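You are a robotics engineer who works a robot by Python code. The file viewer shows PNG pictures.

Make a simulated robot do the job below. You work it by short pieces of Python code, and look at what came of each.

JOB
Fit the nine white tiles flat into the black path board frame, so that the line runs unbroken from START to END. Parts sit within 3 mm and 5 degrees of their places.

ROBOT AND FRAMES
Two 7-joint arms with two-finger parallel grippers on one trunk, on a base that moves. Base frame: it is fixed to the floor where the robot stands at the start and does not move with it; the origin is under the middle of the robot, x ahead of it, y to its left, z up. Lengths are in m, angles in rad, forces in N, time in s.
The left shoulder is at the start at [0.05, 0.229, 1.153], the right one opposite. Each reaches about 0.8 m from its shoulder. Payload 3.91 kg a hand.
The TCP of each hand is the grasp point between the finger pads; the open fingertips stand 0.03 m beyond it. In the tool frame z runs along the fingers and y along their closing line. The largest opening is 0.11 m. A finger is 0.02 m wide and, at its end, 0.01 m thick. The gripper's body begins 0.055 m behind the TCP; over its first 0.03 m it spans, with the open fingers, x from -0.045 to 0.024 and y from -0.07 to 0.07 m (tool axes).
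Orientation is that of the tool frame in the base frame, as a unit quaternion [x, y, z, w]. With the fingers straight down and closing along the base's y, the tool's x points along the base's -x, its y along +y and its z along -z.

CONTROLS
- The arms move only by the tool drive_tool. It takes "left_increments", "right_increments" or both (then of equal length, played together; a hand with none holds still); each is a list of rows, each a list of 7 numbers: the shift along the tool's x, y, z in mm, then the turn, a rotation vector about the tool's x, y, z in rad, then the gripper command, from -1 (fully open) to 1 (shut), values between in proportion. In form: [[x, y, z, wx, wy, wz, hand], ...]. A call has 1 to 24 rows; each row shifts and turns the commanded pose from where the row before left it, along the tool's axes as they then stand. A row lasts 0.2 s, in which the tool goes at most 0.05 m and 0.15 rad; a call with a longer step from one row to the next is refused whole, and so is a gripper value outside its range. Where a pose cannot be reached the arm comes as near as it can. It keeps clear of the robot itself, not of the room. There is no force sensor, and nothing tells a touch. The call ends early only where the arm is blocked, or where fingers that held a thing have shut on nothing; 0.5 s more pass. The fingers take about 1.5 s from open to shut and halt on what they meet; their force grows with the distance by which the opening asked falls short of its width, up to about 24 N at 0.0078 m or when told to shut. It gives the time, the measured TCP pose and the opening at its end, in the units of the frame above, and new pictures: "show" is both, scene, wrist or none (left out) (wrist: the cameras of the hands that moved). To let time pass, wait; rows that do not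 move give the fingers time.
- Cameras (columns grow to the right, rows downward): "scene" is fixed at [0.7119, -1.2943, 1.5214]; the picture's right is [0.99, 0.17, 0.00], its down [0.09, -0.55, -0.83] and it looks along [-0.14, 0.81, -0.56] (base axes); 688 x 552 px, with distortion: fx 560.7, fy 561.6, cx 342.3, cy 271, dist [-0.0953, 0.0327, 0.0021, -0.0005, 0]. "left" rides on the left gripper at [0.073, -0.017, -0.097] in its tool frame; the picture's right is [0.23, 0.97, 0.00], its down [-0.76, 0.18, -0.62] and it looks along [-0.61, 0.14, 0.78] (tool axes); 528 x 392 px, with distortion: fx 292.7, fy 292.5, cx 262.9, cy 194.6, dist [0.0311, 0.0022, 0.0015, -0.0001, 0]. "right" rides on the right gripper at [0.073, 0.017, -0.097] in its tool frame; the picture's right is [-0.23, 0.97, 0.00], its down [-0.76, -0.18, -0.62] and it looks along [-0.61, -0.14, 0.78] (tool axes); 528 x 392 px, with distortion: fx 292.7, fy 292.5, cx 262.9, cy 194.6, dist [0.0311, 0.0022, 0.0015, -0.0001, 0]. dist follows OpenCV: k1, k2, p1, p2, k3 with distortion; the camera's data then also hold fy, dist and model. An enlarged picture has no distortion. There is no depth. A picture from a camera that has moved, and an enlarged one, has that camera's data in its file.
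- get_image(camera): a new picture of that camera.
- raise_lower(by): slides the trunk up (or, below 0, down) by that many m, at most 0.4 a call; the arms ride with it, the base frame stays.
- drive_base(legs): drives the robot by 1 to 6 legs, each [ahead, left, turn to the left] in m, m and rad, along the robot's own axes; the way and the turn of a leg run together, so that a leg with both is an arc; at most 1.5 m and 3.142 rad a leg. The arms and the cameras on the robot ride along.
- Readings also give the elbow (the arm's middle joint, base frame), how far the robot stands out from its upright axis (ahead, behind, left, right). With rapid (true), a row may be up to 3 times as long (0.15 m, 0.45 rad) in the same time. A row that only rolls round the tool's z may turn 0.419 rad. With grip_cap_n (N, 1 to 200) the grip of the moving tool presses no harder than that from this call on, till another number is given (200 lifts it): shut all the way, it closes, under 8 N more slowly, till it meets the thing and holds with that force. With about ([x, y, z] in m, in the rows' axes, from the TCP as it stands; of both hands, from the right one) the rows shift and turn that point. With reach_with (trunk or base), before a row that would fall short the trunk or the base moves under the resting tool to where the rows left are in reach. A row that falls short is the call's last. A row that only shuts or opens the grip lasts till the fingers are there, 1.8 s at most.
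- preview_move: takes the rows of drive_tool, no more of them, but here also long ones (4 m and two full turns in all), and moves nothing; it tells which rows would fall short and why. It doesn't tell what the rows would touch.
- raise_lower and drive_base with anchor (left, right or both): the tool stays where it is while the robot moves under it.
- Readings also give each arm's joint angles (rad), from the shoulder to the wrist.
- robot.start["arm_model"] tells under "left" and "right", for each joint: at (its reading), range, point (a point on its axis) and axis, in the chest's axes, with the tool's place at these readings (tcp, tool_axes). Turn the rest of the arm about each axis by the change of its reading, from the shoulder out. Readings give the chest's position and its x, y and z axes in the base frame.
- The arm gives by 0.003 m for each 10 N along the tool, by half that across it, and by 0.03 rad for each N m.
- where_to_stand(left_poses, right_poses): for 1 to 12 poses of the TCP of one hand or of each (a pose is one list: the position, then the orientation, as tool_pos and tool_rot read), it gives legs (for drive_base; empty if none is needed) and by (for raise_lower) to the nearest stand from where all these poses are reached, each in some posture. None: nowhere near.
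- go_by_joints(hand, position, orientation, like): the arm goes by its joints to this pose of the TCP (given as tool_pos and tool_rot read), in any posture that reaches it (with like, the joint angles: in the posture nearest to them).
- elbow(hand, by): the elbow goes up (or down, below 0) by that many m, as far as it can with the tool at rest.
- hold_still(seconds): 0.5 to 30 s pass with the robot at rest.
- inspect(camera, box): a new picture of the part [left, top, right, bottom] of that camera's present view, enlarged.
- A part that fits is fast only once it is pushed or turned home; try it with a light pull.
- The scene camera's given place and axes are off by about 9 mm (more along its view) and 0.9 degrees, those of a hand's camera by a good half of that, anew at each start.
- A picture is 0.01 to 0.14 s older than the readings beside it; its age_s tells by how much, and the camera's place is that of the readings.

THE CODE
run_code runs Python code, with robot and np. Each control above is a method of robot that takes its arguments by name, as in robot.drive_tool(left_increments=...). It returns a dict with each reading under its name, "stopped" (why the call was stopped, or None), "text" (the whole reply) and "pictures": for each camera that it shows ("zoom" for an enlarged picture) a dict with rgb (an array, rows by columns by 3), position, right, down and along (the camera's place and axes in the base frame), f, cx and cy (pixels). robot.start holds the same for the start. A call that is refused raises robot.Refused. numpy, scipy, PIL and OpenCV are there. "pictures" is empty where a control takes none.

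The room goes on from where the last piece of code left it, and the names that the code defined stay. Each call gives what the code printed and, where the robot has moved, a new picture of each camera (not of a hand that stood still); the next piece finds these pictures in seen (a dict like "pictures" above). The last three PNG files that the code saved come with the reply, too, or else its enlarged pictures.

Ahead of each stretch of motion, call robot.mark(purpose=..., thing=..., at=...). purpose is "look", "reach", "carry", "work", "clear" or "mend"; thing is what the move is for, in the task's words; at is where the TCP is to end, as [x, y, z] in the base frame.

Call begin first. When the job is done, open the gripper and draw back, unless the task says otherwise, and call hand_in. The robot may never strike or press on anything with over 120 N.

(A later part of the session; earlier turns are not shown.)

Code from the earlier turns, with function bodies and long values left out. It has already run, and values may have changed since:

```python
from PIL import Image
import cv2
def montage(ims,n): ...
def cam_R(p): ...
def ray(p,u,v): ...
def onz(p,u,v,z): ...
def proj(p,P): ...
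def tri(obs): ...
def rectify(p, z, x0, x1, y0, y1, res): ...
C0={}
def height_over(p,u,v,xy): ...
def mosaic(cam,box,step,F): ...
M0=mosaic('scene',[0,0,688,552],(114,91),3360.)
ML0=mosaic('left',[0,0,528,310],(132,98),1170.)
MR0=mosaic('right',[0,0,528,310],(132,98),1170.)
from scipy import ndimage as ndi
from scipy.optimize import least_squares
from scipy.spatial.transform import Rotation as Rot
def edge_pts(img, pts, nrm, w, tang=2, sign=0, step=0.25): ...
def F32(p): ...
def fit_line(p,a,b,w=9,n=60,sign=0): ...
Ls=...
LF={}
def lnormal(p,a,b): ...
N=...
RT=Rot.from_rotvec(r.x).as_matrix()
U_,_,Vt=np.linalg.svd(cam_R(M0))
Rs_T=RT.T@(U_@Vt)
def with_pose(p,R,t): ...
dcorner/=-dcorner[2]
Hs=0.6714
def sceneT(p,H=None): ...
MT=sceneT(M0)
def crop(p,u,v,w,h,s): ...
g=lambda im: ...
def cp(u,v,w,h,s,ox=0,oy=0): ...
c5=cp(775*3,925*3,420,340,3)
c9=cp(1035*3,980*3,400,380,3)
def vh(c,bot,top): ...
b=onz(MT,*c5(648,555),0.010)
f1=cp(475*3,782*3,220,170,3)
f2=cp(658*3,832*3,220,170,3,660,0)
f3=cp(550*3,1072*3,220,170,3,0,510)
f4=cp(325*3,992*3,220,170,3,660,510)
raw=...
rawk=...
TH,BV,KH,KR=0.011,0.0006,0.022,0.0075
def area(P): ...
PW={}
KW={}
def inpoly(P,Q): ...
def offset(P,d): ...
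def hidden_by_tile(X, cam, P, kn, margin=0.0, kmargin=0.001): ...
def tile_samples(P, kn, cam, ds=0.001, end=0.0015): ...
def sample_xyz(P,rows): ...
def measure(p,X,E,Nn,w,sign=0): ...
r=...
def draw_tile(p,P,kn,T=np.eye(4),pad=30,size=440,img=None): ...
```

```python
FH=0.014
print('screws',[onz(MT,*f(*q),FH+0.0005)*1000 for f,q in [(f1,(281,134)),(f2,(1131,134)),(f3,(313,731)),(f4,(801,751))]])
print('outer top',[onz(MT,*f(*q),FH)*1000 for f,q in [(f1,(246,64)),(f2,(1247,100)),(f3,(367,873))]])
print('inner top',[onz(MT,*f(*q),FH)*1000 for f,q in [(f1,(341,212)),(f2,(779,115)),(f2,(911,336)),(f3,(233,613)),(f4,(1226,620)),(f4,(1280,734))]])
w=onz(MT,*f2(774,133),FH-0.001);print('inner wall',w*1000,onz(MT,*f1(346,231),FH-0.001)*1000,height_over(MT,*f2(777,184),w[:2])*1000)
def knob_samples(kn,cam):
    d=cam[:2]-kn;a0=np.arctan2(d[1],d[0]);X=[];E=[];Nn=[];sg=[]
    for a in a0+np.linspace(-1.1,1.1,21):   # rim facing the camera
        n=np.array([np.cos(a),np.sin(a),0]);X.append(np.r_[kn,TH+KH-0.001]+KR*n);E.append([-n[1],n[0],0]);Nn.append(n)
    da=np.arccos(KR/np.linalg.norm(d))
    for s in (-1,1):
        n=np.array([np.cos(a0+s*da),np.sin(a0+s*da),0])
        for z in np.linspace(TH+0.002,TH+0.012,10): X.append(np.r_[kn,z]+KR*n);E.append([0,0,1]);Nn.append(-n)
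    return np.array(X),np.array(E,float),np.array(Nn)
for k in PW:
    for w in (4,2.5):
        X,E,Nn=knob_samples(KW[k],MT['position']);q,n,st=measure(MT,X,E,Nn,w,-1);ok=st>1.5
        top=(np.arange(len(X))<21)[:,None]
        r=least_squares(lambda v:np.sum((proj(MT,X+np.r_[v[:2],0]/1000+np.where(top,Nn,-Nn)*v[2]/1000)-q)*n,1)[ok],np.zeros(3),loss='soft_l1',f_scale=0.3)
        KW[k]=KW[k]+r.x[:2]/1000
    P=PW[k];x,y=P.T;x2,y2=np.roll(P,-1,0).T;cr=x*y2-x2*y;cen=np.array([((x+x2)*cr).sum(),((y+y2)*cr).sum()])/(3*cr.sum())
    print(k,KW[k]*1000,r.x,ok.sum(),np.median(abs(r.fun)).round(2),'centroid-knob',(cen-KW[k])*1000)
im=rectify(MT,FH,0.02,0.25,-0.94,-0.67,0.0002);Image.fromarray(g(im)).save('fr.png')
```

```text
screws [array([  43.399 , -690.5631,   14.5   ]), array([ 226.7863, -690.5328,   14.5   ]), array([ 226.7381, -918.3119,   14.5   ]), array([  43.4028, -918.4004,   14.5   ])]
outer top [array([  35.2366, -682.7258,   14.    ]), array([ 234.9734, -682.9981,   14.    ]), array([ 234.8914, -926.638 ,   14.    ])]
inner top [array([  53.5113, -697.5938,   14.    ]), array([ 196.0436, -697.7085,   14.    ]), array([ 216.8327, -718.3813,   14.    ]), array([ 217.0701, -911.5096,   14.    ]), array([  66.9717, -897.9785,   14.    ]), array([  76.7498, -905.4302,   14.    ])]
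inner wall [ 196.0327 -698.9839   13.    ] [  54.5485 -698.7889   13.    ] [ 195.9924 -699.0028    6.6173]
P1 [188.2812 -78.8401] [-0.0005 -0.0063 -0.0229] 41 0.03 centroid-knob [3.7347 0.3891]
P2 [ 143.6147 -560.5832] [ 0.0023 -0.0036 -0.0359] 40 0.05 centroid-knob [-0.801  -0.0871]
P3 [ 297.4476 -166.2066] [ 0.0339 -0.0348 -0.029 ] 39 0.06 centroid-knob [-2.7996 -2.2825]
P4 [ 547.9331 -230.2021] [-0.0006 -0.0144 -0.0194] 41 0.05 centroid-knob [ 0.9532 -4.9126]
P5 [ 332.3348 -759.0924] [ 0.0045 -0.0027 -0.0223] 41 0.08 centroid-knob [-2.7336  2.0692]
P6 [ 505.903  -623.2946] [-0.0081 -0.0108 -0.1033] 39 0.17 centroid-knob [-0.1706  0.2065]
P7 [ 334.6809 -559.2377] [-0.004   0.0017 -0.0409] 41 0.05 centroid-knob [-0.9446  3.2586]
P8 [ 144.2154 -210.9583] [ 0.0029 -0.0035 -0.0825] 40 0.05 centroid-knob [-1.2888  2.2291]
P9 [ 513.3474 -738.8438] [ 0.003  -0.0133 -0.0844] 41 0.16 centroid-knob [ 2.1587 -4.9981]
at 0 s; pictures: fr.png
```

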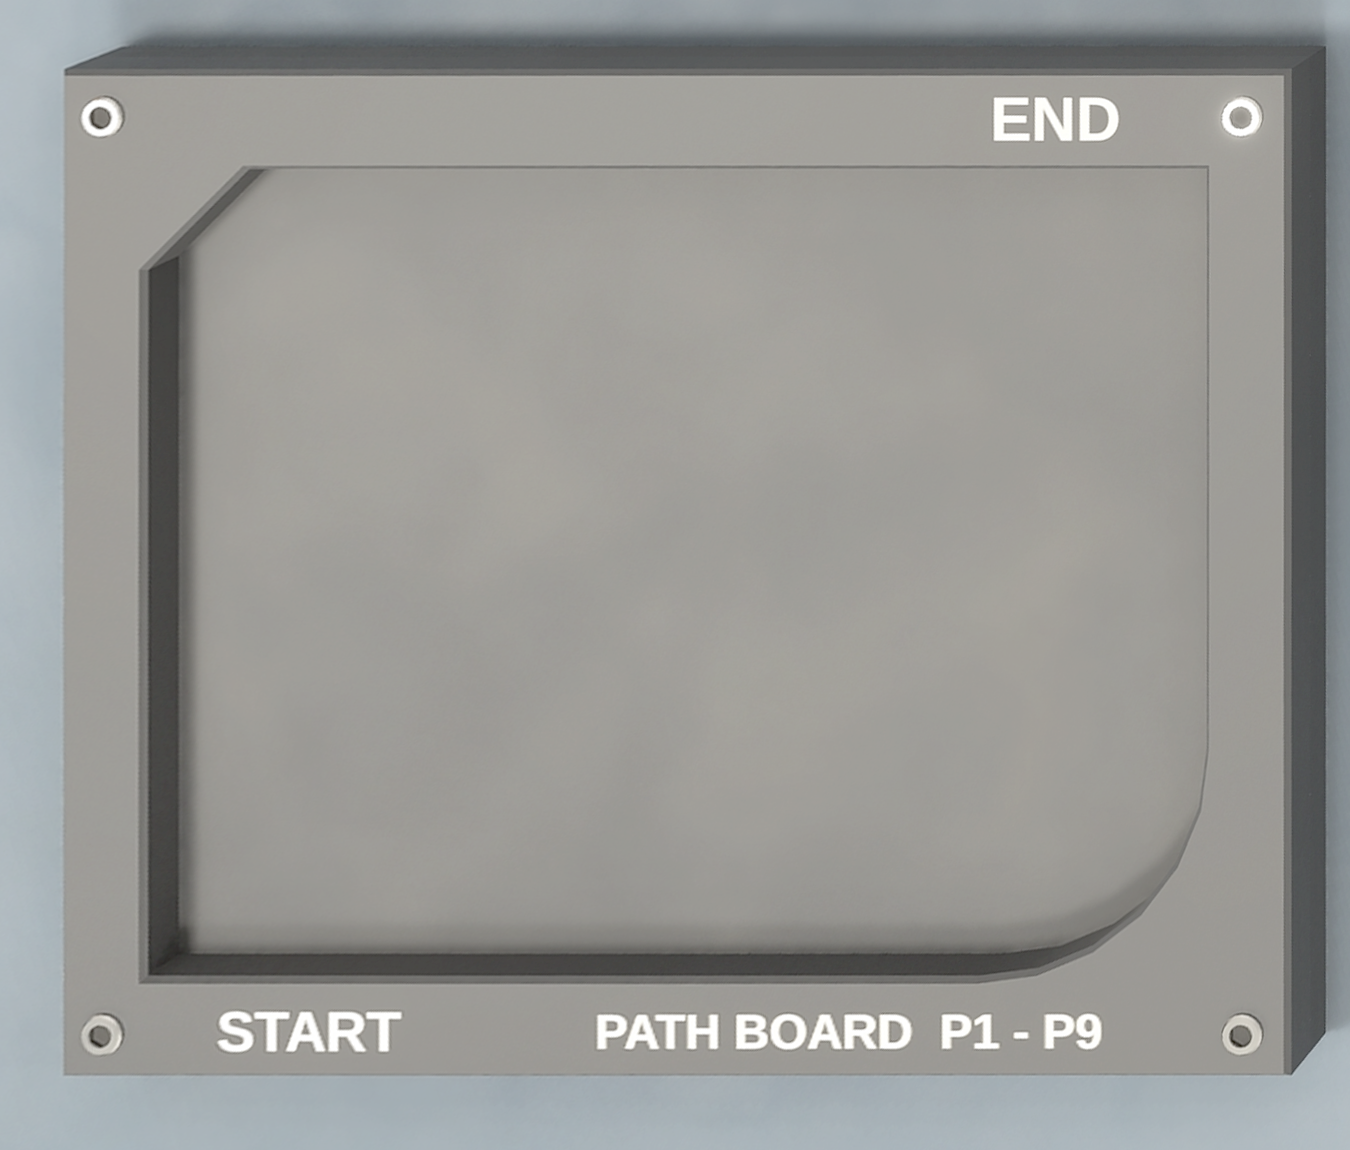

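```python
Rr=45.2
arc=[(54.5+Rr-Rr*np.cos(t),-910.5+Rr-Rr*np.sin(t)) for t in np.linspace(0,np.pi/2,7)]
FP=np.array([(54.5,-698.7)]+arc+[(215.9,-910.5),(215.9,-718.9),(195.7,-698.7)])/1000
print(area(FP))
PL={k:PW[k]-KW[k] for k in PW}
def R2(a): return np.array([[np.cos(a),-np.sin(a)],[np.sin(a),np.cos(a)]])
init={'P1':(77,-731,-7),'P2':(139,-728,24),'P3':(189,-732,-87),'P4':(192,-797,-90),'P5':(138,-803,53),'P6':(82,-798,-2),'P7':(84,-868,150),'P8':(135,-880,-66),'P9':(188,-880,-164)}
ks=sorted(PL)
def placed(k,q): return PL[k]@R2(q[2]).T+q[:2]
def sdist(P,Q):
    a=P;b=np.roll(P,-1,0);e=b-a
    t=np.clip(((Q[:,None]-a)*e).sum(2)/(e*e).sum(1),0,1);d=np.linalg.norm(Q[:,None]-a-t[...,None]*e,axis=2).min(1)
    return np.where(inpoly(P,Q),-d,d)
def bsamp(P,ds=0.002,end=0.003):
    out=[]
    for a,b in zip(P,np.roll(P,-1,0)):
        L=np.linalg.norm(b-a);out+= [a+(b-a)*t/L for t in np.arange(end,L-end,ds)]
    return np.array(out)
BS={k:bsamp(PL[k]) for k in ks}
def gaps(Q):
    Ps={k:placed(k,Q[k]) for k in Q};out={}
    for k in Q:
        S=BS[k]@R2(Q[k][2]).T+Q[k][:2]
        out[k]=np.min([sdist(Ps[j],S) for j in Q if j!=k]+[-sdist(FP,S)],0)*1000
    return out
unp=lambda v:{k:v[3*i:3*i+3]*[.001,.001,np.pi/180] for i,k in enumerate(ks)}
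v=np.r_[np.array([init[k] for k in ks],float).ravel(),1.5]
for fs in (3,0.5,0.1):
    r=least_squares(lambda v:np.concatenate(list(gaps(unp(v)).values()))-v[-1],v,loss='soft_l1',f_scale=fs);v=r.x
GOAL=unp(v);print('gap',v[-1],np.median(abs(r.fun)));print(v[:-1].reshape(-1,3))
for k,gp in gaps(GOAL).items():
    S=BS[k]@R2(GOAL[k][2]).T+GOAL[k][:2];fr=-sdist(FP,S)*1000<=gp+1e-6
    print(k,np.percentile(gp,[0,10,50,90,100]).round(2),'frame',np.median(gp[fr]).round(2) if fr.any() else None,'tiles',np.median(gp[~fr]).round(2))
def draw_layout(Q,name):
    im=g(rectify(MT,FH,0.02,0.25,-0.94,-0.67,0.00025)).copy()
    px=lambda P:np.round(np.stack([(-0.67-P[:,1])/0.00025,(0.25-P[:,0])/0.00025],1)*16).astype(np.int32)
    cv2.polylines(im,[px(FP)],True,(255,0,0),1,cv2.LINE_AA,4)
    for k in Q:
        cv2.fillPoly(im,[px(placed(k,Q[k]))],(250,250,240),cv2.LINE_AA,4);c=px(Q[k][None,:2])[0]//16
        cv2.circle(im,(int(c[0]),int(c[1])),30,(0,0,200),1);cv2.putText(im,k,(int(c[0])-16,int(c[1])+8),0,0.8,(0,0,0),2)
    Image.fromarray(im).save(name)
draw_layout(GOAL,'lay.png')
```

```text
0.03352379298571874
gap 0.37442723045221604 0.036470197018887845
[[  78.7447 -731.5167   -7.319 ]
 [ 134.8444 -733.8744   24.5388]
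 [ 188.0157 -738.2083  -87.4841]
 [ 196.0957 -806.5006  -88.6587]
 [ 140.9474 -802.4059   53.492 ]
 [  83.0306 -802.4266   -2.4983]
 [  88.6932 -869.4189  143.002 ]
 [ 139.572  -876.7576  -65.5095]
 [ 193.5318 -881.1473 -162.8544]]
P1 [0.24 0.31 0.37 0.4  0.52] frame 0.38 tiles 0.36
P2 [0.28 0.33 0.38 0.44 0.53] frame 0.38 tiles 0.39
P3 [0.31 0.35 0.41 0.47 0.54] frame 0.45 tiles 0.39
P4 [0.09 0.29 0.36 0.53 0.69] frame 0.34 tiles 0.38
P5 [0.16 0.29 0.36 0.49 1.48] frame None tiles 0.36
P6 [0.09 0.28 0.35 0.42 1.03] frame 0.35 tiles 0.35
P7 [-0.16  0.3   0.37  0.4   0.46] frame 0.35 tiles 0.37
P8 [-0.01  0.31  0.37  0.44  0.76] frame 0.36 tiles 0.38
P9 [-0.09  0.23  0.42  0.55  0.73] frame 0.43 tiles 0.42
at 0 s; pictures: lay.png
```

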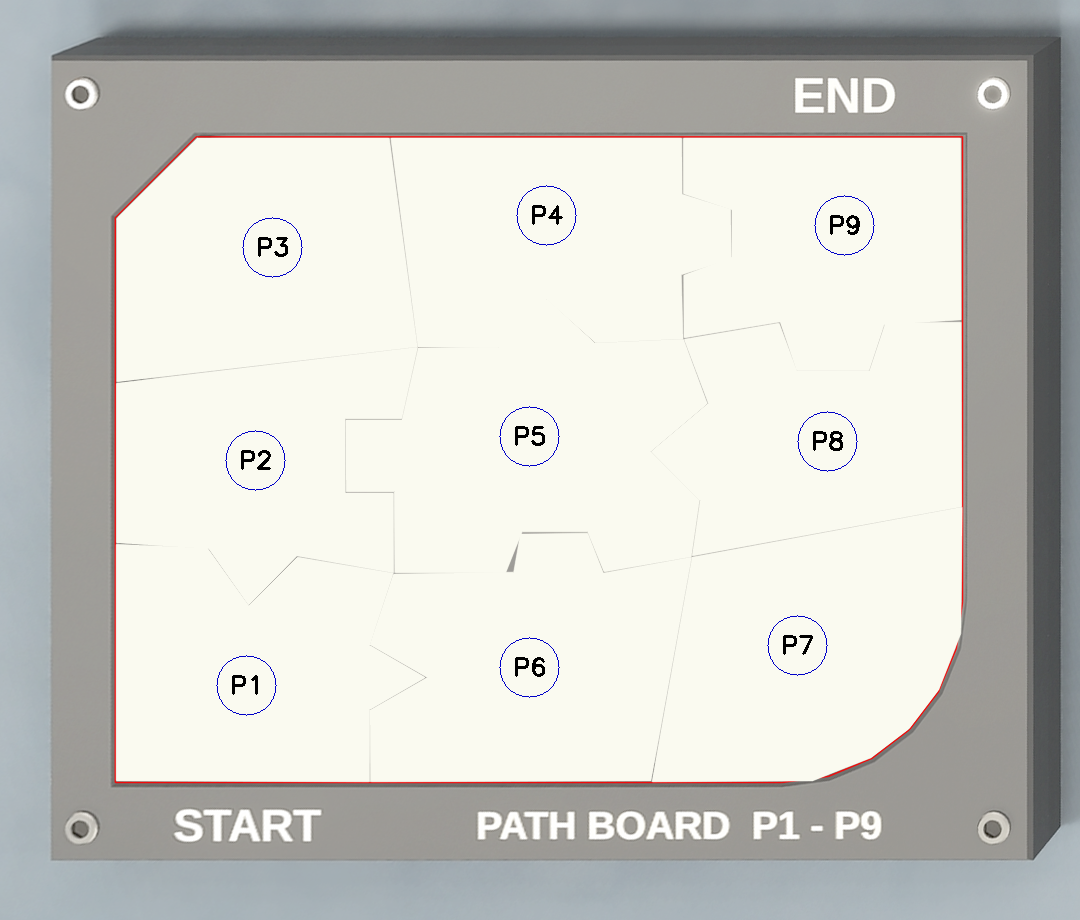

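```python
Image.fromarray(g(montage([crop(M0,375*3,345*3,400,400,2),crop(M0,635*3,170*3,400,400,2)],2))).save('c1.png')
Image.fromarray(g(montage([crop(MR0,400*1.5,540*1.5,360,320,2),crop(MR0,1050*1.5,410*1.5,360,320,2),crop(ML0,300*1.5,340*1.5,360,320,2),crop(ML0,1020*1.5,490*1.5,360,320,2)],2))).save('c2.png')
r=robot.preview_move(left_increments=[[-100,0,100,0,0,0,-1]]);print(r)
```

```text
{'stopped': None, 'text': 'every row is in reach', 'every row is in reach': '', 'pictures': {}}
at 0 s; pictures: scene, c1.png, c2.png
```

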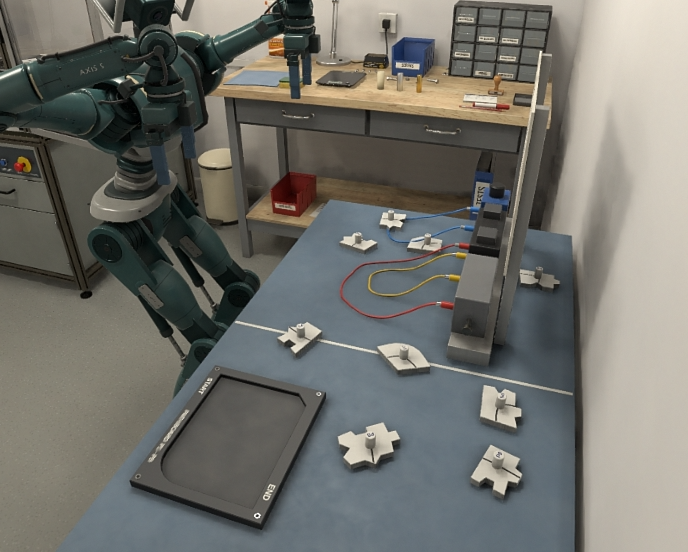

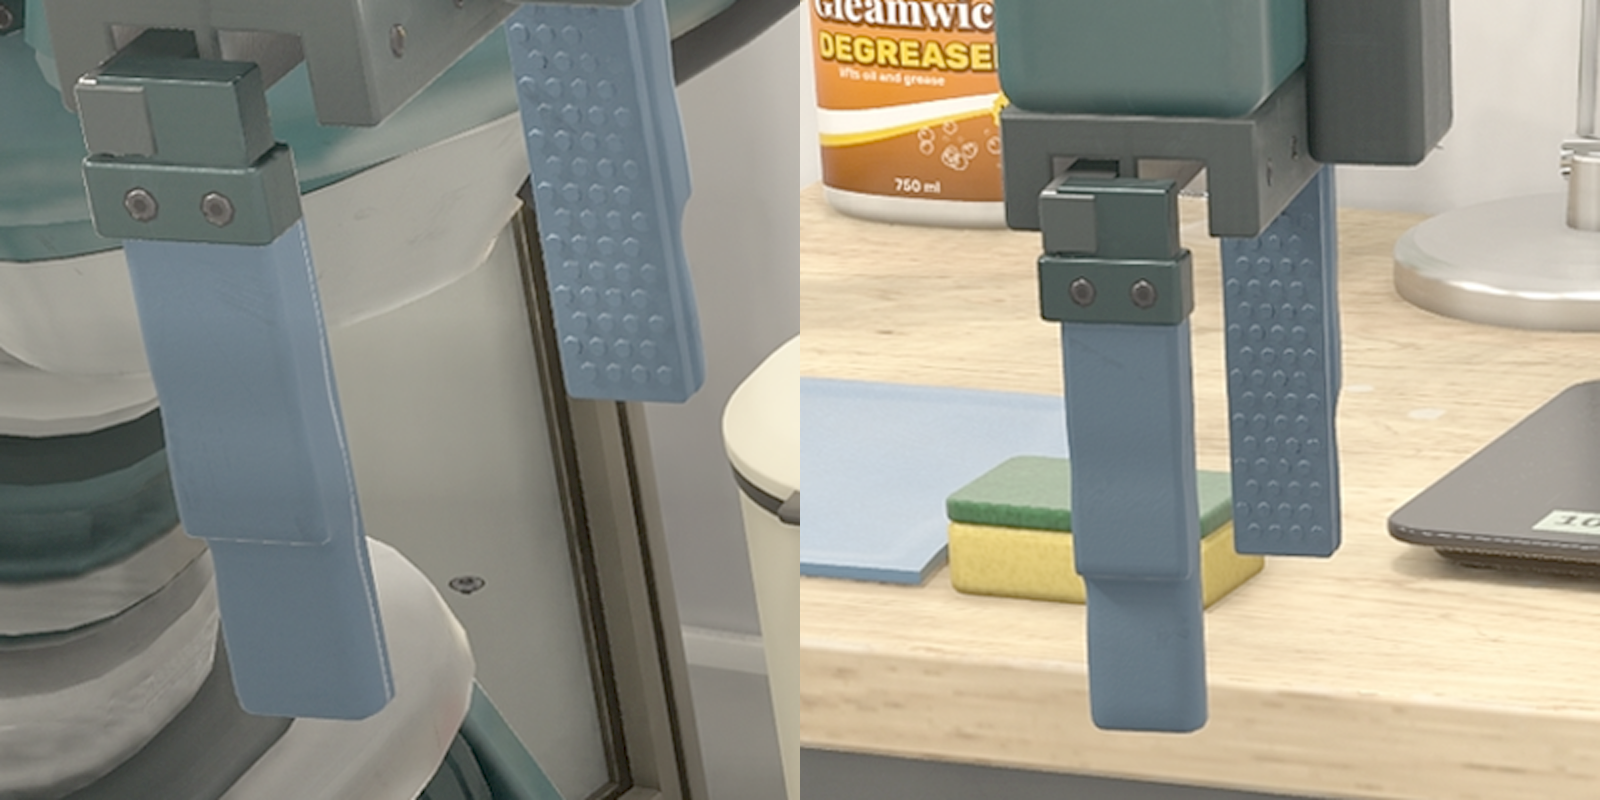

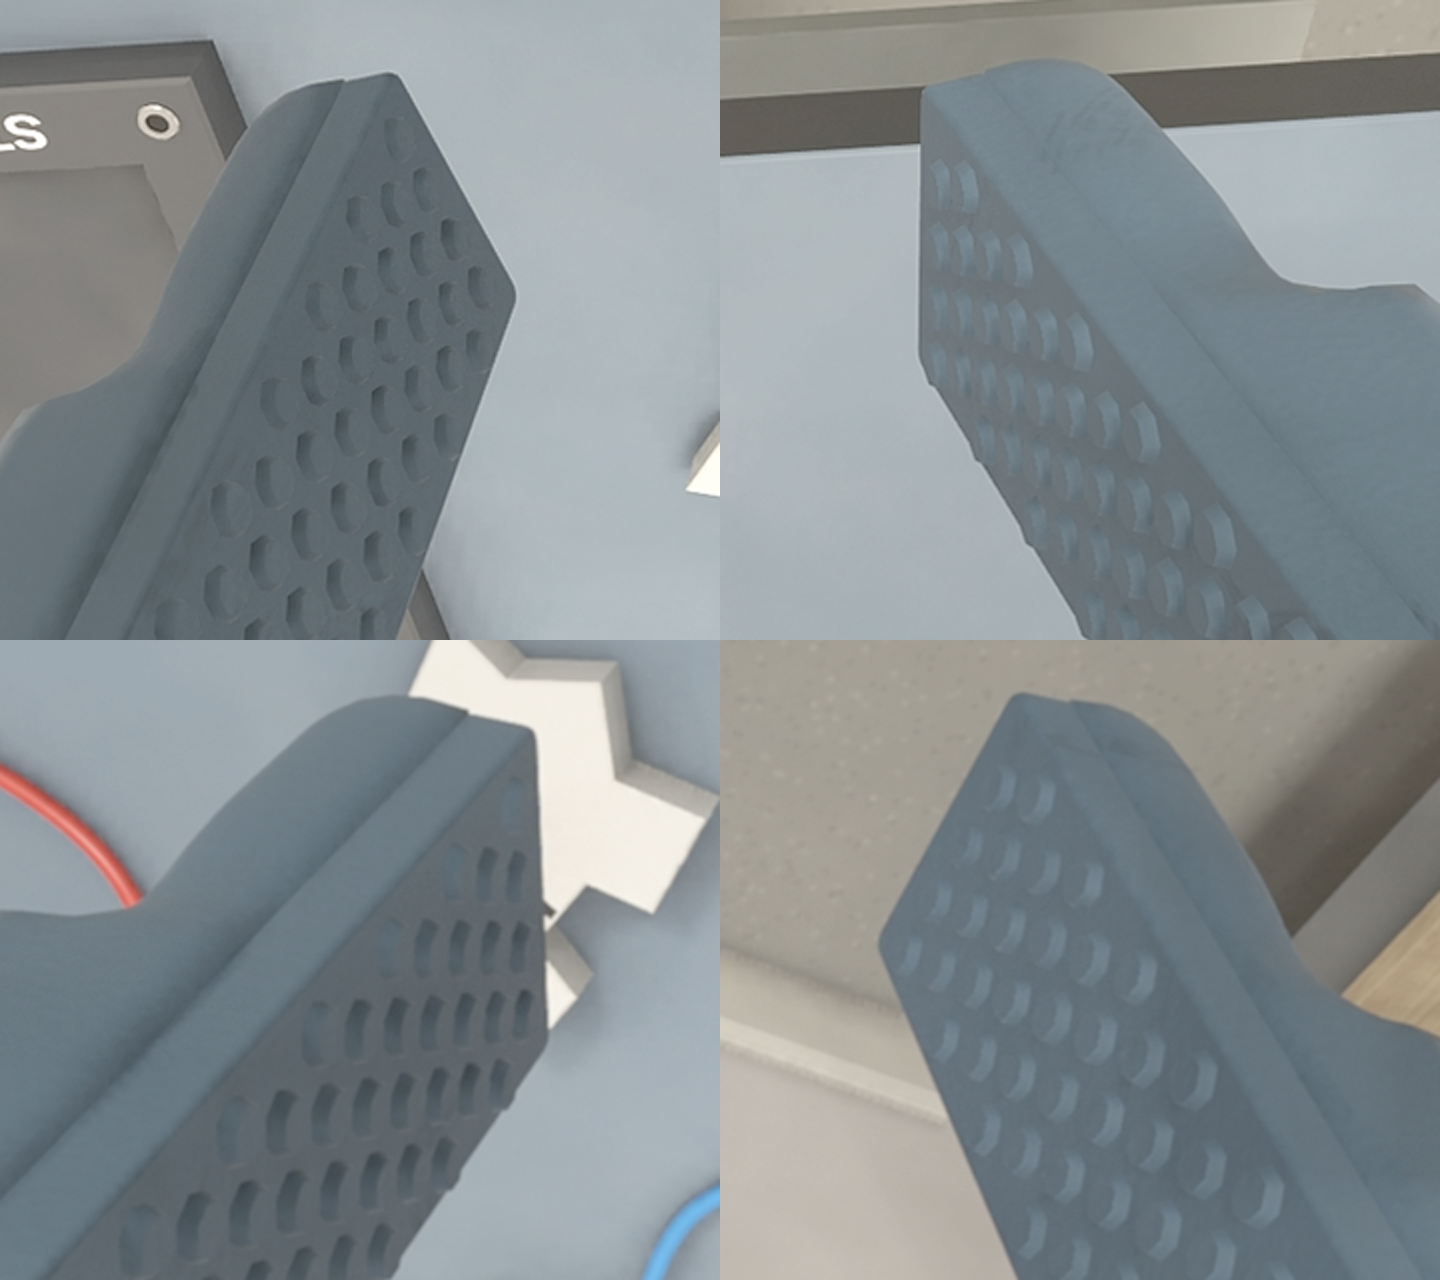

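```python
def T4(R=None,t=(0,0,0)):
    T=np.eye(4);T[:3,3]=t
    if R is not None:T[:3,:3]=R
    return T
def Rz(a): return Rot.from_rotvec([0,0,a]).as_matrix()
def Txy(x,y,z,a): return T4(Rz(a),(x,y,z))
def ap(T,X): return X@T[:3,:3].T+T[:3,3]
inv=np.linalg.inv
def dT(v): return T4(Rot.from_rotvec(np.radians(v[3:6])).as_matrix(),np.array(v[:3])/1000)  # mm, deg
def vec(T): return np.r_[T[:3,3]*1000,np.degrees(Rot.from_matrix(T[:3,:3]).as_rotvec())]
def camT(p):
    U_,_,Vt=np.linalg.svd(cam_R(p));return T4(U_@Vt,p['position'])
def setcam(p,T): return with_pose(p,T[:3,:3],T[:3,3])
POLY={k:PL[k]@R2(GOAL[k][2]).T for k in ks}
FLOOR=0.0066
STATE={k:Txy(*KW[k],0,-GOAL[k][2]) for k in ks};STATE0={k:v.copy() for k,v in STATE.items()}
GOALT={k:Txy(*GOAL[k][:2],FLOOR,0) for k in ks}
def contour_edgelets(p,z,x0,x1,y0,y1,maskfn,res=0.0001,step=5):
    im=rectify(p,z,x0,x1,y0,y1,res).astype(np.float32);m=maskfn(im)
    cs,_=cv2.findContours(m.astype(np.uint8),cv2.RETR_LIST,cv2.CHAIN_APPROX_NONE);gr=ndi.gaussian_filter(im.mean(2),2.0);gy,gx=np.gradient(gr)
    X=[];Nn=[]
    for c in cs:
        c=c[:,0]
        if len(c)<40: continue
        gv=np.stack([gy[c[:,1],c[:,0]],gx[c[:,1],c[:,0]]],1);gv/=np.linalg.norm(gv,axis=1)[:,None]+1e-9
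        straight=np.sum(np.roll(gv,4,0)*np.roll(gv,-4,0),1)>0.93
        for i in range(0,len(c),step):
            if straight[i]: X.append([x1-c[i,1]*res,y1-c[i,0]*res,z]);Nn.append([gv[i,0],gv[i,1],0])
    X=np.array(X);Nn=np.array(Nn);E=np.c_[-Nn[:,1],Nn[:,0],Nn[:,2]]
    q,n,st=measure(p,X,E,Nn,2,-1);ok=st>8
    X=np.array([onz(p,*u,z) for u in q]);return X[ok],E[ok],Nn[ok]
TX={}
for k in ks:
    c=KW[k];x0,x1,y0,y1=c[0]-.05,c[0]+.05,c[1]-.05,c[1]+.05
    X,E,Nn=contour_edgelets(MT,TH+0.0001,x0,x1,y0,y1,lambda im:im.mean(2)<(100 if k=='P4' else 140),step=10)
    Ti=inv(STATE[k]);X=ap(Ti,X);E=E@Ti[:3,:3].T;Nn=Nn@Ti[:3,:3].T
    ok=(sdist(POLY[k],X[:,:2])<-0.002)&~hidden_by_tile(X,ap(Ti,MT['position']),POLY[k],np.zeros(2),0,0.002)
    if k=='P3':
        u=proj(MT,ap(STATE[k],X+0.001*Nn)).round().astype(int);col=MT['rgb'][u[:,1],u[:,0]].astype(int);ok&=(np.ptp(col,axis=1)<20)&(col.mean(1)<90)
    TX[k]=(X[ok],E[ok],Nn[ok]);print(k,ok.sum(),end='; ')
parts=[contour_edgelets(MT,FH+0.0001,*b,lambda im:im.mean(2)>170) for b in [(0.037,0.051,-0.90,-0.705),(0.219,0.233,-0.90,-0.86)]]
def seg(a,b,n,ds=0.001,end=0.002):
    a=np.array(a,float);b=np.array(b,float);L=np.linalg.norm(b-a);t=np.arange(end,L-end,ds)[:,None];e=(b-a)/L
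    return a+t*e,np.tile(e,(len(t),1)),np.tile(np.array(n,float),(len(t),1))
cat=lambda ps:tuple(np.vstack([p[i] for p in ps]) for i in range(3))
TEXT=cat(parts);print('text',len(TEXT[0]))
tp=fit_line(M0,np.array((905,763.5))*3+1,np.array((1185,825))*3+1,w=6);tb=onz(MT,*tp[0],0)[1];print('tape other edge',tb)
TABLE=cat([seg((0.01,-0.5475,0),(0.61,-0.5475,0),(0,1,0),0.003),seg((0.01,tb,0),(0.61,tb,0),(0,-1,0),0.003),seg((0,0,0),(0,-1.05,0),(-1,0,0),0.005)])
def ray_box(X,cam,lo,hi):
    D=cam-X
    with np.errstate(divide='ignore',invalid='ignore'):
        t1=(np.array(lo)-X)/D;t2=(np.array(hi)-X)/D
    tn=np.minimum(t1,t2).max(1);tf=np.maximum(t1,t2).min(1);return (tn<tf)&(tf>0)&(tn<1)
def hidden_by_hand(X,cam,Tt,wd,m=0.0015):
    Ti=inv(Tt);X=ap(Ti,X);c=ap(Ti,cam);h=wd/2
    hid=ray_box(X,c,(-.045,-.075,-.085),(.026,.075,-.053))
    for s in (1,-1):
        for th,z1,xw in ((.010,.03,.01),(.016,.008,.0105),(.02,-.04,.014)):
            y=sorted([s*(h-m),s*(h+th+m)]);hid|=ray_box(X,c,(-xw-m,y[0],-.06),(xw+m,y[1],z1+m))
    return hid
def samples(obj,cam,poses,ds=0.001):
    if obj in poses:
        c=ap(inv(poses[obj]),cam);rows=tile_samples(POLY[obj],np.zeros(2),c,ds)
        X,E,Nn=TX[obj];ok=~hidden_by_tile(X,c,POLY[obj],np.zeros(2))
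        return cat([sample_xyz(POLY[obj],rows),(X[ok],E[ok],Nn[ok])])+(np.vstack([rows,np.tile([-1,0,0,0,3],(ok.sum(),1))]),)
    S={'text':TEXT,'table':TABLE}[obj] if obj!='frame' else frame_samples(cam)
    return S[:3]+((np.tile([-1,0,0,0,4],(len(S[0]),1)) if len(S)==3 else S[3]),)
FO=np.array([(34.2,-681.8),(34.2,-927.5),(236,-927.5),(236,-681.8)])/1000
def collect(p,objs,poses,hands,w,thr=4,ds=0.001):
    cam=p['position'];out={};h,wd=p['rgb'].shape[:2]
    for o in objs:
        Xl,E,Nn,rows=samples(o,cam,poses,ds);T=poses.get(o,np.eye(4));X=ap(T,Xl);E=E@T[:3,:3].T;Nn=Nn@T[:3,:3].T
        u=proj(p,X);ok=((X-cam)@p['along']>0.03)&(u[:,0]>w+14)&(u[:,0]<wd-w-15)&(u[:,1]>w+14)&(u[:,1]<h-w-15)
        if not ok.any(): continue
        for Tt,gw in hands: ok&=~hidden_by_hand(X,cam,Tt,gw)
        for j,Tj in poses.items():
            if j!=o and np.linalg.norm(X-Tj[:3,3],axis=1).min()<0.25:
                Ti=inv(Tj);ok&=~hidden_by_tile(ap(Ti,X),ap(Ti,cam),POLY[j],np.zeros(2),0.0007)
        if o not in('frame','text'):
            for z in (0.005,0.009,0.013):
                t=(z-X[:,2])/(cam[2]-X[:,2]);Q=(X+t[:,None]*(cam-X))[:,:2];ok&=~((t>0)&inpoly(FO,Q)&~inpoly(offset(FP,-0.0005),Q))
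        if ok.sum()<3: continue
        q,n,st=measure(p,X[ok],E[ok],Nn[ok],w,-1);g_=st>(thr if o!='frame' else 1.2)
        if g_.sum()>=3: out[o]=dict(X=Xl[ok][g_],q=q[g_],n=n[g_],rows=rows[ok][g_],tot=ok.sum())
    return out
def eres(p,Tc,d,T=None):
    X=d['X'] if T is None else ap(T,d['X']);c=(X-Tc[:3,3])@Tc[:3,:3]
    u=c[:,:2]/c[:,2:]*p['f']+[p['cx'],p['cy']];return np.sum((u-d['q'])*d['n'],1)
def fit_cam(p,Tc,objs,poses,handfn,ws=(8,4,2.5,2),prior=(3,0.5)):
    T0=Tc.copy()
    for w in ws:
        D=collect(setcam(p,Tc),objs,poses,handfn(Tc),w)
        f=lambda v:np.concatenate([eres(p,Tc@dT(v),d,poses.get(o)) for o,d in D.items()]+[vec(inv(T0)@Tc@dT(v))/np.repeat(prior,3)*0.3])
        r=least_squares(f,np.zeros(6),loss='cauchy',f_scale=max(0.4,w/4));Tc=Tc@dT(r.x)
    return Tc,D,np.median(abs(r.fun))
def toolT(rd,h): return T4(Rot.from_quat(rd[h+'_tool_rot']).as_matrix(),rd[h+'_tool_pos'])
MNOM={h:inv(toolT(robot.start,h))@camT(robot.start['pictures'][h]) for h in('left','right')}
MNOM['left'][:3,3]=[0.073,-0.017,-0.097];MNOM['right'][:3,3]=[0.073,0.017,-0.097]
for k in ('P1','P2','P3','P8','P7'): print(k,(PW[k]*1000).round(0).tolist())
```

```text
P1 51; P2 58; P3 82; P4 79; P5 42; P6 76; P7 70; P8 40; P9 68; text 898
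tape other edge -0.5538008265164895
P1 [[160.0, -50.0], [169.0, -112.0], [186.0, -110.0], [196.0, -123.0], [202.0, -108.0], [221.0, -112.0], [222.0, -87.0], [208.0, -77.0], [221.0, -65.0], [219.0, -42.0]]
P2 [[140.0, -520.0], [129.0, -541.0], [112.0, -544.0], [118.0, -560.0], [104.0, -580.0], [122.0, -588.0], [127.0, -577.0], [144.0, -585.0], [138.0, -598.0], [153.0, -609.0], [176.0, -537.0]]
P3 [[280.0, -138.0], [259.0, -157.0], [257.0, -198.0], [332.0, -192.0], [328.0, -140.0]]
P8 [[170.0, -190.0], [161.0, -199.0], [145.0, -192.0], [145.0, -179.0], [122.0, -173.0], [121.0, -190.0], [103.0, -195.0], [109.0, -211.0], [102.0, -223.0], [168.0, -239.0], [187.0, -198.0]]
P7 [[359.0, -536.0], [346.0, -528.0], [334.0, -525.0], [322.0, -525.0], [308.0, -529.0], [282.0, -547.0], [333.0, -594.0], [384.0, -568.0]]
at 0 s; pictures: none, as the robot has not moved
```

```python
TB=Txy(*(M0['position']-Rz(np.radians(-8.887))@MT['position']),np.radians(-8.887));print(TB[:3,3])
def pnp(p,Tc,pts):
    X=np.array([a for a,b in pts])/1000;u=np.array([b for a,b in pts])*1.5
    r=least_squares(lambda v:np.r_[(proj(setcam(p,Tc@dT(v)),X)-u).ravel(),v[3:]*1.],np.zeros(6),loss='soft_l1');print(r.x,r.fun.round(1));return Tc@dT(r.x)
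TcL=pnp(ML0,inv(TB)@camT(ML0),[((160,-50,10.4),(602,417)),((219,-42,10.4),(584,490)),((196,-123,10.4),(474,426)),((221,-112,10.4),(482,459)),((332,-192,10.4),(336,541)),((328,-140,10.4),(411,558)),((0,0,0),(789,199)),((145,-179,10.4),(398,324))])
TcR=pnp(MR0,inv(TB)@camT(MR0),[((43.4,-690.55,14.5),(332,474)),((226.76,-690.55,14.5),(419,678)),((226.74,-918.3,14.5),(116,694)),((153,-609,10.4),(509,597)),((176,-537,10.4),(620,615)),((140,-520,10.4),(637,574)),((257,-198,0),(1079,657)),((333,-594,10.4),(572,752))])
TcL,DL,e=fit_cam(ML0,TcL,ks+['table'],STATE,lambda Tc:[(Tc@inv(MNOM['left']),0.105)],ws=(4,3,2,2));print(e,{o:len(d['q']) for o,d in DL.items()},vec(inv(inv(TB)@camT(ML0))@TcL))
TcR,DR,e=fit_cam(MR0,TcR,ks+['table','text'],STATE,lambda Tc:[(Tc@inv(MNOM['right']),0.105)],ws=(4,3,2,2));print(e,{o:len(d['q']) for o,d in DR.items()},vec(inv(inv(TB)@camT(MR0))@TcR))
r1=cp(600,810,360,320,2);r2=cp(1575,615,360,320,2,720,0);l1=cp(450,510,360,320,2,0,640);l2=cp(1530,735,360,320,2,720,640)
s1=cp(375*3,345*3,400,400,2);s2=cp(635*3,170*3,400,400,2,800,0)
FT={'right':[((1,-1),r1(396,70)),((-1,-1),r1(518,294)),((1,1),r2(922,88)),((-1,1),r2(918,360))],
    'left':[((1,-1),l1(535,728)),((-1,-1),l1(549,1042)),((1,1),l2(1015,691)),((-1,1),l2(876,943))]}
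FE={'right':[((-1,-1),r1(400,632)),((-1,1),r2(1086,636)),((1,-1),r1(127,632)),((1,1),r2(1330,628))],'left':[((-1,-1),l1(392,1272)),((-1,1),l2(1017,1275)),((1,-1),l1(30,1272)),((1,1),l2(1350,1272))]}
FS={'right':[((1,1),s1(571,398)),((-1,1),s1(689,404))],'left':[((1,1),s2(1235,554)),((-1,1),s2(1331,557))]}
VIEWS=[dict(h='left',p={k:ML0[k] for k in('f','cx','cy')},D=DL,poses=dict(STATE),Tt=toolT(robot.start,'left')),dict(h='right',p={k:MR0[k] for k in('f','cx','cy')},D=DR,poses=dict(STATE),Tt=toolT(robot.start,'right'))]
def unpack(v):
    TB_=Txy(*(v[:3]/1000),np.radians(v[3]));s=1+v[4]/1000
    M={'left':dT(v[5:11]*[1,1,1,0,0,0])@MNOM['left']@dT(v[5:11]*[0,0,0,1,1,1]),'right':dT(v[11:17]*[1,1,1,0,0,0])@MNOM['right']@dT(v[11:17]*[0,0,0,1,1,1])}
    return TB_,s,M,v[17:20],v[20:].reshape(-1,6)
def ba_res(v):
    TB_,s,M,fg,nz=unpack(v);out=[]
    for V,n in zip(VIEWS,nz):
        Tc=inv(TB_)@V['Tt']@dT(n)@M[V['h']];Tc[:3,3]/=s
        e=np.concatenate([eres(V['p'],Tc,d,V['poses'].get(o)) for o,d in V['D'].items()])
        out+=[np.sign(e)*np.sqrt(np.log1p((e/0.5)**2))*min(1,np.sqrt(150/len(e))),n/np.repeat([0.4,0.08],3)]
    for i,(h,p) in enumerate((('left',ML0),('right',MR0))):
        fp=lambda sx,sy:np.array([sx*(10+fg[0]),sy*(55+fg[1]),30+fg[2]])/1000
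        pc=setcam(p,M[h])
        for sg,u in FT[h]: out.append((proj(pc,fp(*sg))[0]-u)/1.0)
        for sg,u in FE[h]:
            a,b=proj(pc,np.array([fp(*sg),fp(*sg)-[0,0,0.03]]));d=(b-a)/np.linalg.norm(b-a);out.append([((u-a)@[d[1],-d[0]])/3.0])
        for sg,u in FS[h]: out.append((proj(MT,ap(inv(TB_)@VIEWS[i]['Tt']@dT(nz[i]),fp(*sg))/s)[0]-u)/1.0)
    out+=[v[5:17]/np.tile(np.repeat([4,0.4],3),2),fg/[0.5,0.7,0.5],(ap(TB_,MT['position']*s)-M0['position'])/0.008]
    return np.concatenate(out)
# start with a plain pose fit
def ba0(v):
    TB_,s,M,fg,nz=unpack(v);out=[]
    for V,n,Tm in zip(VIEWS,nz,(TcL,TcR)):
        Tc=inv(TB_)@V['Tt']@dT(n)@M[V['h']];Tc[:3,3]/=s;out.append(vec(inv(Tm)@Tc)*[10,10,10,100,100,100])
    return np.r_[np.concatenate(out),ba_res(v)[-50:],(nz/np.repeat([0.4,0.08],3)).ravel()]
vb=np.r_[TB[:3,3]*1000,-8.887,0,np.zeros(15+12)]
vb=least_squares(ba0,vb).x
r=least_squares(ba_res,vb);vb=r.x;sd=np.sqrt(np.diag(inv(r.jac.T@r.jac)))
print(vb[:5],sd[:5]);print(vb[5:17].reshape(2,6),sd[5:17]);print(vb[17:]);print(r.fun[-50:].round(1))
```

```text
[0.4468 0.0436 0.85  ]
[  6.3744 -15.572   -2.6934  -1.1009   0.0689  -0.5201] [ 0.1 -0.   2.5 -0.4 -0.1 -3.1  0.3  0.4  0.3  0.6 -0.2  0.4 -0.3  1.9 -1.8 -1.4 -1.1  0.1 -0.5]
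[ -8.7165 -16.1333 -18.3374   0.2527   0.8696  -0.0931] [ 0.5  1.1 -0.7  0.1 -0.  -0.9 -0.2 -1.3 -2.  -0.8  1.1  1.4  0.3 -0.7  0.2  1.5  0.3  0.9 -0.1]
0.1255039120209544 {'P1': 318, 'P3': 175, 'P8': 122} [ 9.8524 -8.5658 -6.7354 -0.3589 -0.1056 -0.5601]
0.19059490811683646 {'P2': 322, 'P8': 12, 'table': 27, 'text': 668} [ -9.0704 -10.0023 -18.4343   0.9571   0.9342  -0.0342]
[466.4263  39.4138 850.1751  -9.6121  -6.9572] [0.4547 0.6148 0.7705 0.0599 1.6367]
[[-4.5846  3.1353  3.2101 -0.4542 -0.4294 -0.0939]
 [ 8.4876 -2.0688 -2.2059  0.408   0.4926  0.4865]] [0.2363 0.277  0.5733 0.08   0.0946 0.0493 0.2639 0.264  0.5818 0.0857 0.0858 0.0523]
[-0.2332  1.3653 -0.0339  0.0464  0.0323  0.5191 -0.0998 -0.0323  0.0605 -0.0442 -0.037  -0.5308  0.0529 -0.0065 -0.0418]
[-0.4 -0.3 -1.2  0.5  0.1 -0.5  0.2 -0.5  0.5 -0.3 -2.2 -0.9  1.  -0.4  1.3 -0.2  0.5 -0.3  0.4 -0.9 -0.6 -0.3 -0.1  0.6  0.4 -0.  -0.2  0.8  0.2 -0.9 -0.1
 -0.6 -1.1  0.8  0.8 -1.1 -1.1 -0.2  2.1 -0.5 -0.6  1.   1.2  1.2 -0.5  2.  -0.1  0.1  0.2 -0.6]
at 0 s; pictures: none, as the robot has not moved
```

```python
TB,SC,MOUNT,FG,_=unpack(vb)
zf=-0.85/SC
m3=lambda x,y:(3*x+1,3*y+1)
LT=setcam(ML0,TcL);RTp=setcam(MR0,TcR);h15=lambda x,y:(1.5*x,1.5*y)
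print('bench leg',onz(MT,*m3(521,544),zf),onz(MT,*m3(537,547),zf),onz(MT,*m3(544,538),zf))
print('skirting',[onz(LT,*h15(*q),zf) for q in[(693,409),(955,504)]],onz(MT,*m3(1147,455),zf))
print('table legs',onz(LT,*h15(697,28),zf),onz(RTp,*h15(993,98),zf),onz(RTp,*h15(308,150),zf))
def onplane(p,u,v,ax,val):
    o,d=ray(p,u,v);return o+d*(val-o[ax])/d[ax]
bl=onz(MT,*m3(521,544),zf)[1]
for db in (0,-0.05):print('bench top',[onplane(MT,*m3(*q),1,bl+db) for q in[(450,205),(1146,268),(1144,282),(922,295),(530,462)]])
print('shelf edge L',[onplane(LT,*h15(*q),1,bl) for q in[(1110,500),(1382,216),(1095,480)]])
pb=[onz(MT,*m3(*q),0) for q in[(1026,718),(1048,722)]];print('post',pb)
pt=height_over(MT,*m3(1144,244),pb[1][:2]);print(pt,[onz(MT,*m3(*q),pt[2]) for q in[(1144,236),(1152,126),(1131,126),(1126,120),(1133,121),(1106,251),(1113,252)]])
print('panel low',onplane(MT,*m3(1047,582),1,onz(MT,*m3(1106,251),pt[2])[1]))
print('plinth',[onz(MT,*m3(*q),0) for q in[(930,746),(1015,763)]],onz(LT,*h15(553,656),0),'grey box',[onplane(MT,*m3(*q),0,0.418) for q in[(945,630),(970,538)]],'knob',onplane(MT,*m3(1034,402),0,0.445),'blue',onplane(MT,*m3(1008,404),0,0.418))
# robot body in base frame
Tsb=TB@T4(Rs_T,MT['position']*SC);MB=setcam(M0,Tsb)
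im=cv2.resize(M0['rgb'][:2700,:2000],None,fx=.5,fy=.5,interpolation=cv2.INTER_AREA)
for y,col in((0,(255,255,0)),):
    for x in np.arange(-.3,.41,.1):
        q=(proj(MB,np.array([[x,y,0.0],[x,y,1.5]]))/2).astype(int);cv2.line(im,tuple(map(int,q[0])),tuple(map(int,q[1])),col if abs(x)>.01 else (255,0,0),1)
    for z in np.arange(0,1.5,.1):
        q=(proj(MB,np.array([[-.3,y,z],[.4,y,z]]))/2).astype(int);cv2.line(im,tuple(map(int,q[0])),tuple(map(int,q[1])),col,1);cv2.putText(im,f'{z:.1f}',tuple(map(int,q[1])),0,0.6,(255,0,0),2)
Image.fromarray(im).save('c1.png')
```

```text
bench leg [-0.8025  0.8679 -0.856 ] [-0.7568  0.8675 -0.856 ] [-0.7591  0.9128 -0.856 ]
skirting [array([ 0.6164,  0.1999, -0.856 ]), array([ 0.6181,  0.7939, -0.856 ])] [ 0.714   1.8737 -0.856 ]
table legs [ 0.0394 -0.0335 -0.856 ] [ 0.0329 -0.0283 -0.856 ] [ 0.0366 -1.0331 -0.856 ]
bench top [array([-0.8745,  0.8679, -0.0025]), array([0.562 , 0.8679, 0.0015]), array([ 0.5636,  0.8679, -0.0244]), array([ 0.1611,  0.8679, -0.0923]), array([-0.7496,  0.8679, -0.6098])]
bench top [array([-0.8433,  0.8179,  0.0131]), array([0.5598, 0.8179, 0.0171]), array([ 0.5614,  0.8179, -0.0082]), array([ 0.1683,  0.8179, -0.0745]), array([-0.7212,  0.8179, -0.58  ])]
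shelf edge L [array([ 0.3771,  0.8679, -0.6194]), array([-0.1356,  0.8679, -0.6175]), array([ 0.3794,  0.8679, -0.6796])]
post [array([ 0.4816, -0.4623,  0.    ]), array([ 0.5009, -0.4618,  0.    ])]
[ 0.4998 -0.4617  0.4324] [array([ 0.4994, -0.4427,  0.4324]), array([ 0.5   , -0.0766,  0.4324]), array([ 0.4809, -0.0824,  0.4324]), array([ 0.4755, -0.0561,  0.4324]), array([ 0.4821, -0.0589,  0.4324]), array([ 0.4757, -0.4854,  0.4324]), array([ 0.4803, -0.4862,  0.4324])]
panel low [ 0.4775 -0.4854  0.1624]
plinth [array([ 0.4055, -0.5264,  0.    ]), array([ 0.4786, -0.525 ,  0.    ])] [ 0.4037 -0.0119  0.    ] grey box [array([ 0.418 , -0.6769,  0.2351]), array([ 0.418 , -0.5664,  0.2407])] knob [ 0.445  -0.4903  0.3188] blue [ 0.418  -0.3257  0.2403]
at 0 s; pictures: c1.png
```

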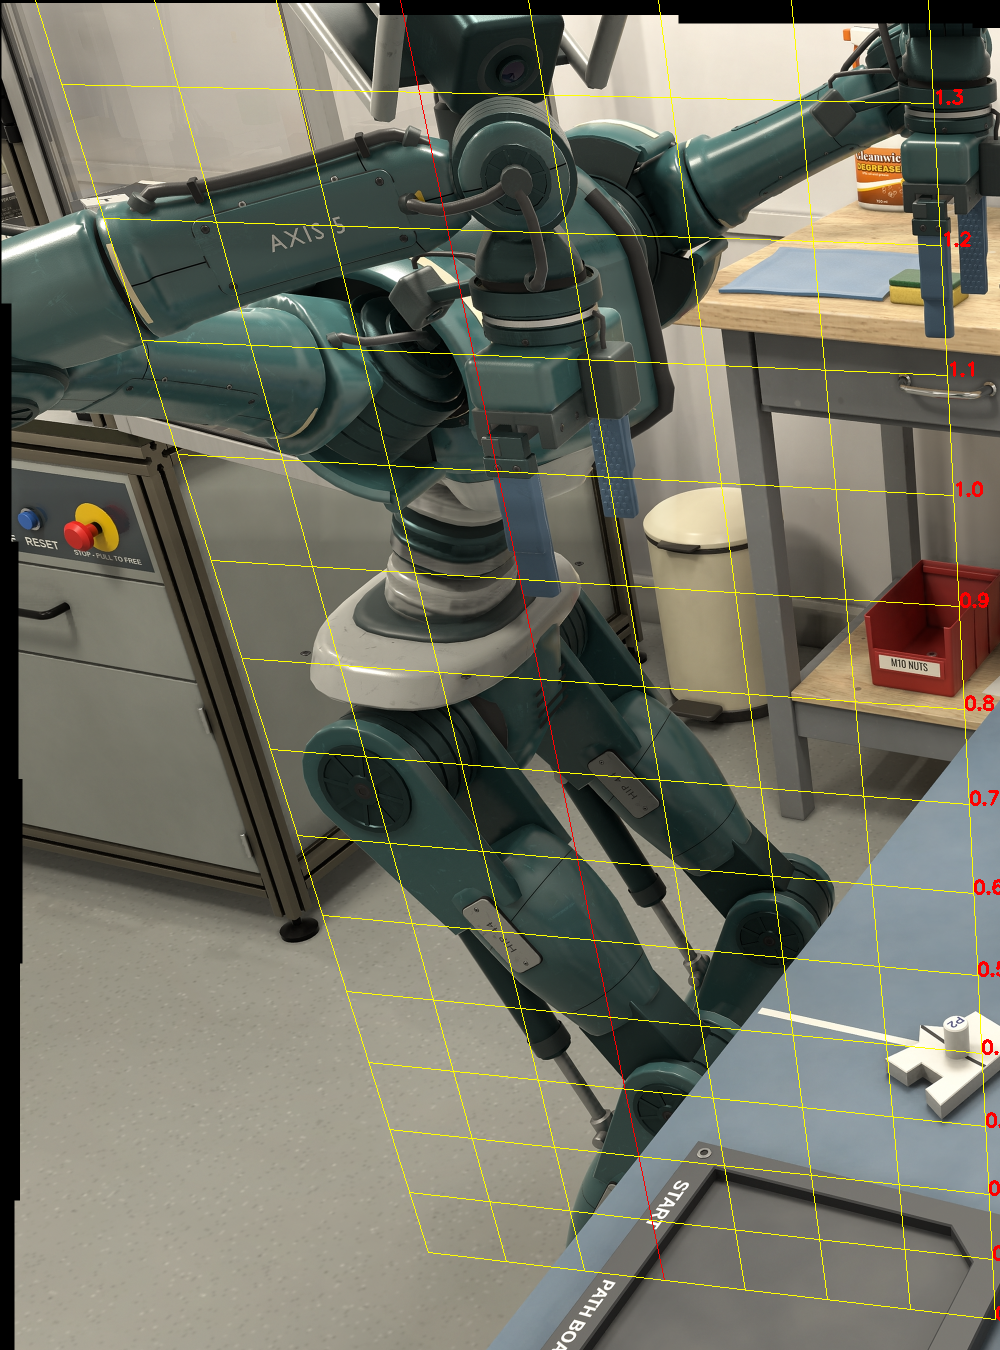

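```python
Image.fromarray(g(np.hstack([crop(M0,1170*3,300*3,600,1750,0.7),crop(M0,540*3,300*3,900,1750,0.7)]))).save('c1.png')
Image.fromarray(crop(ML0,1240,720,560,360,2)).save('c2.png')
Image.fromarray(g(crop(M0,1150*3,600*3,700,1100,1))).save('c3.png')
print(LT['position'])
```

```text
[-0.104  -0.0943  0.4328]
at 0 s; pictures: c1.png, c2.png, c3.png
```

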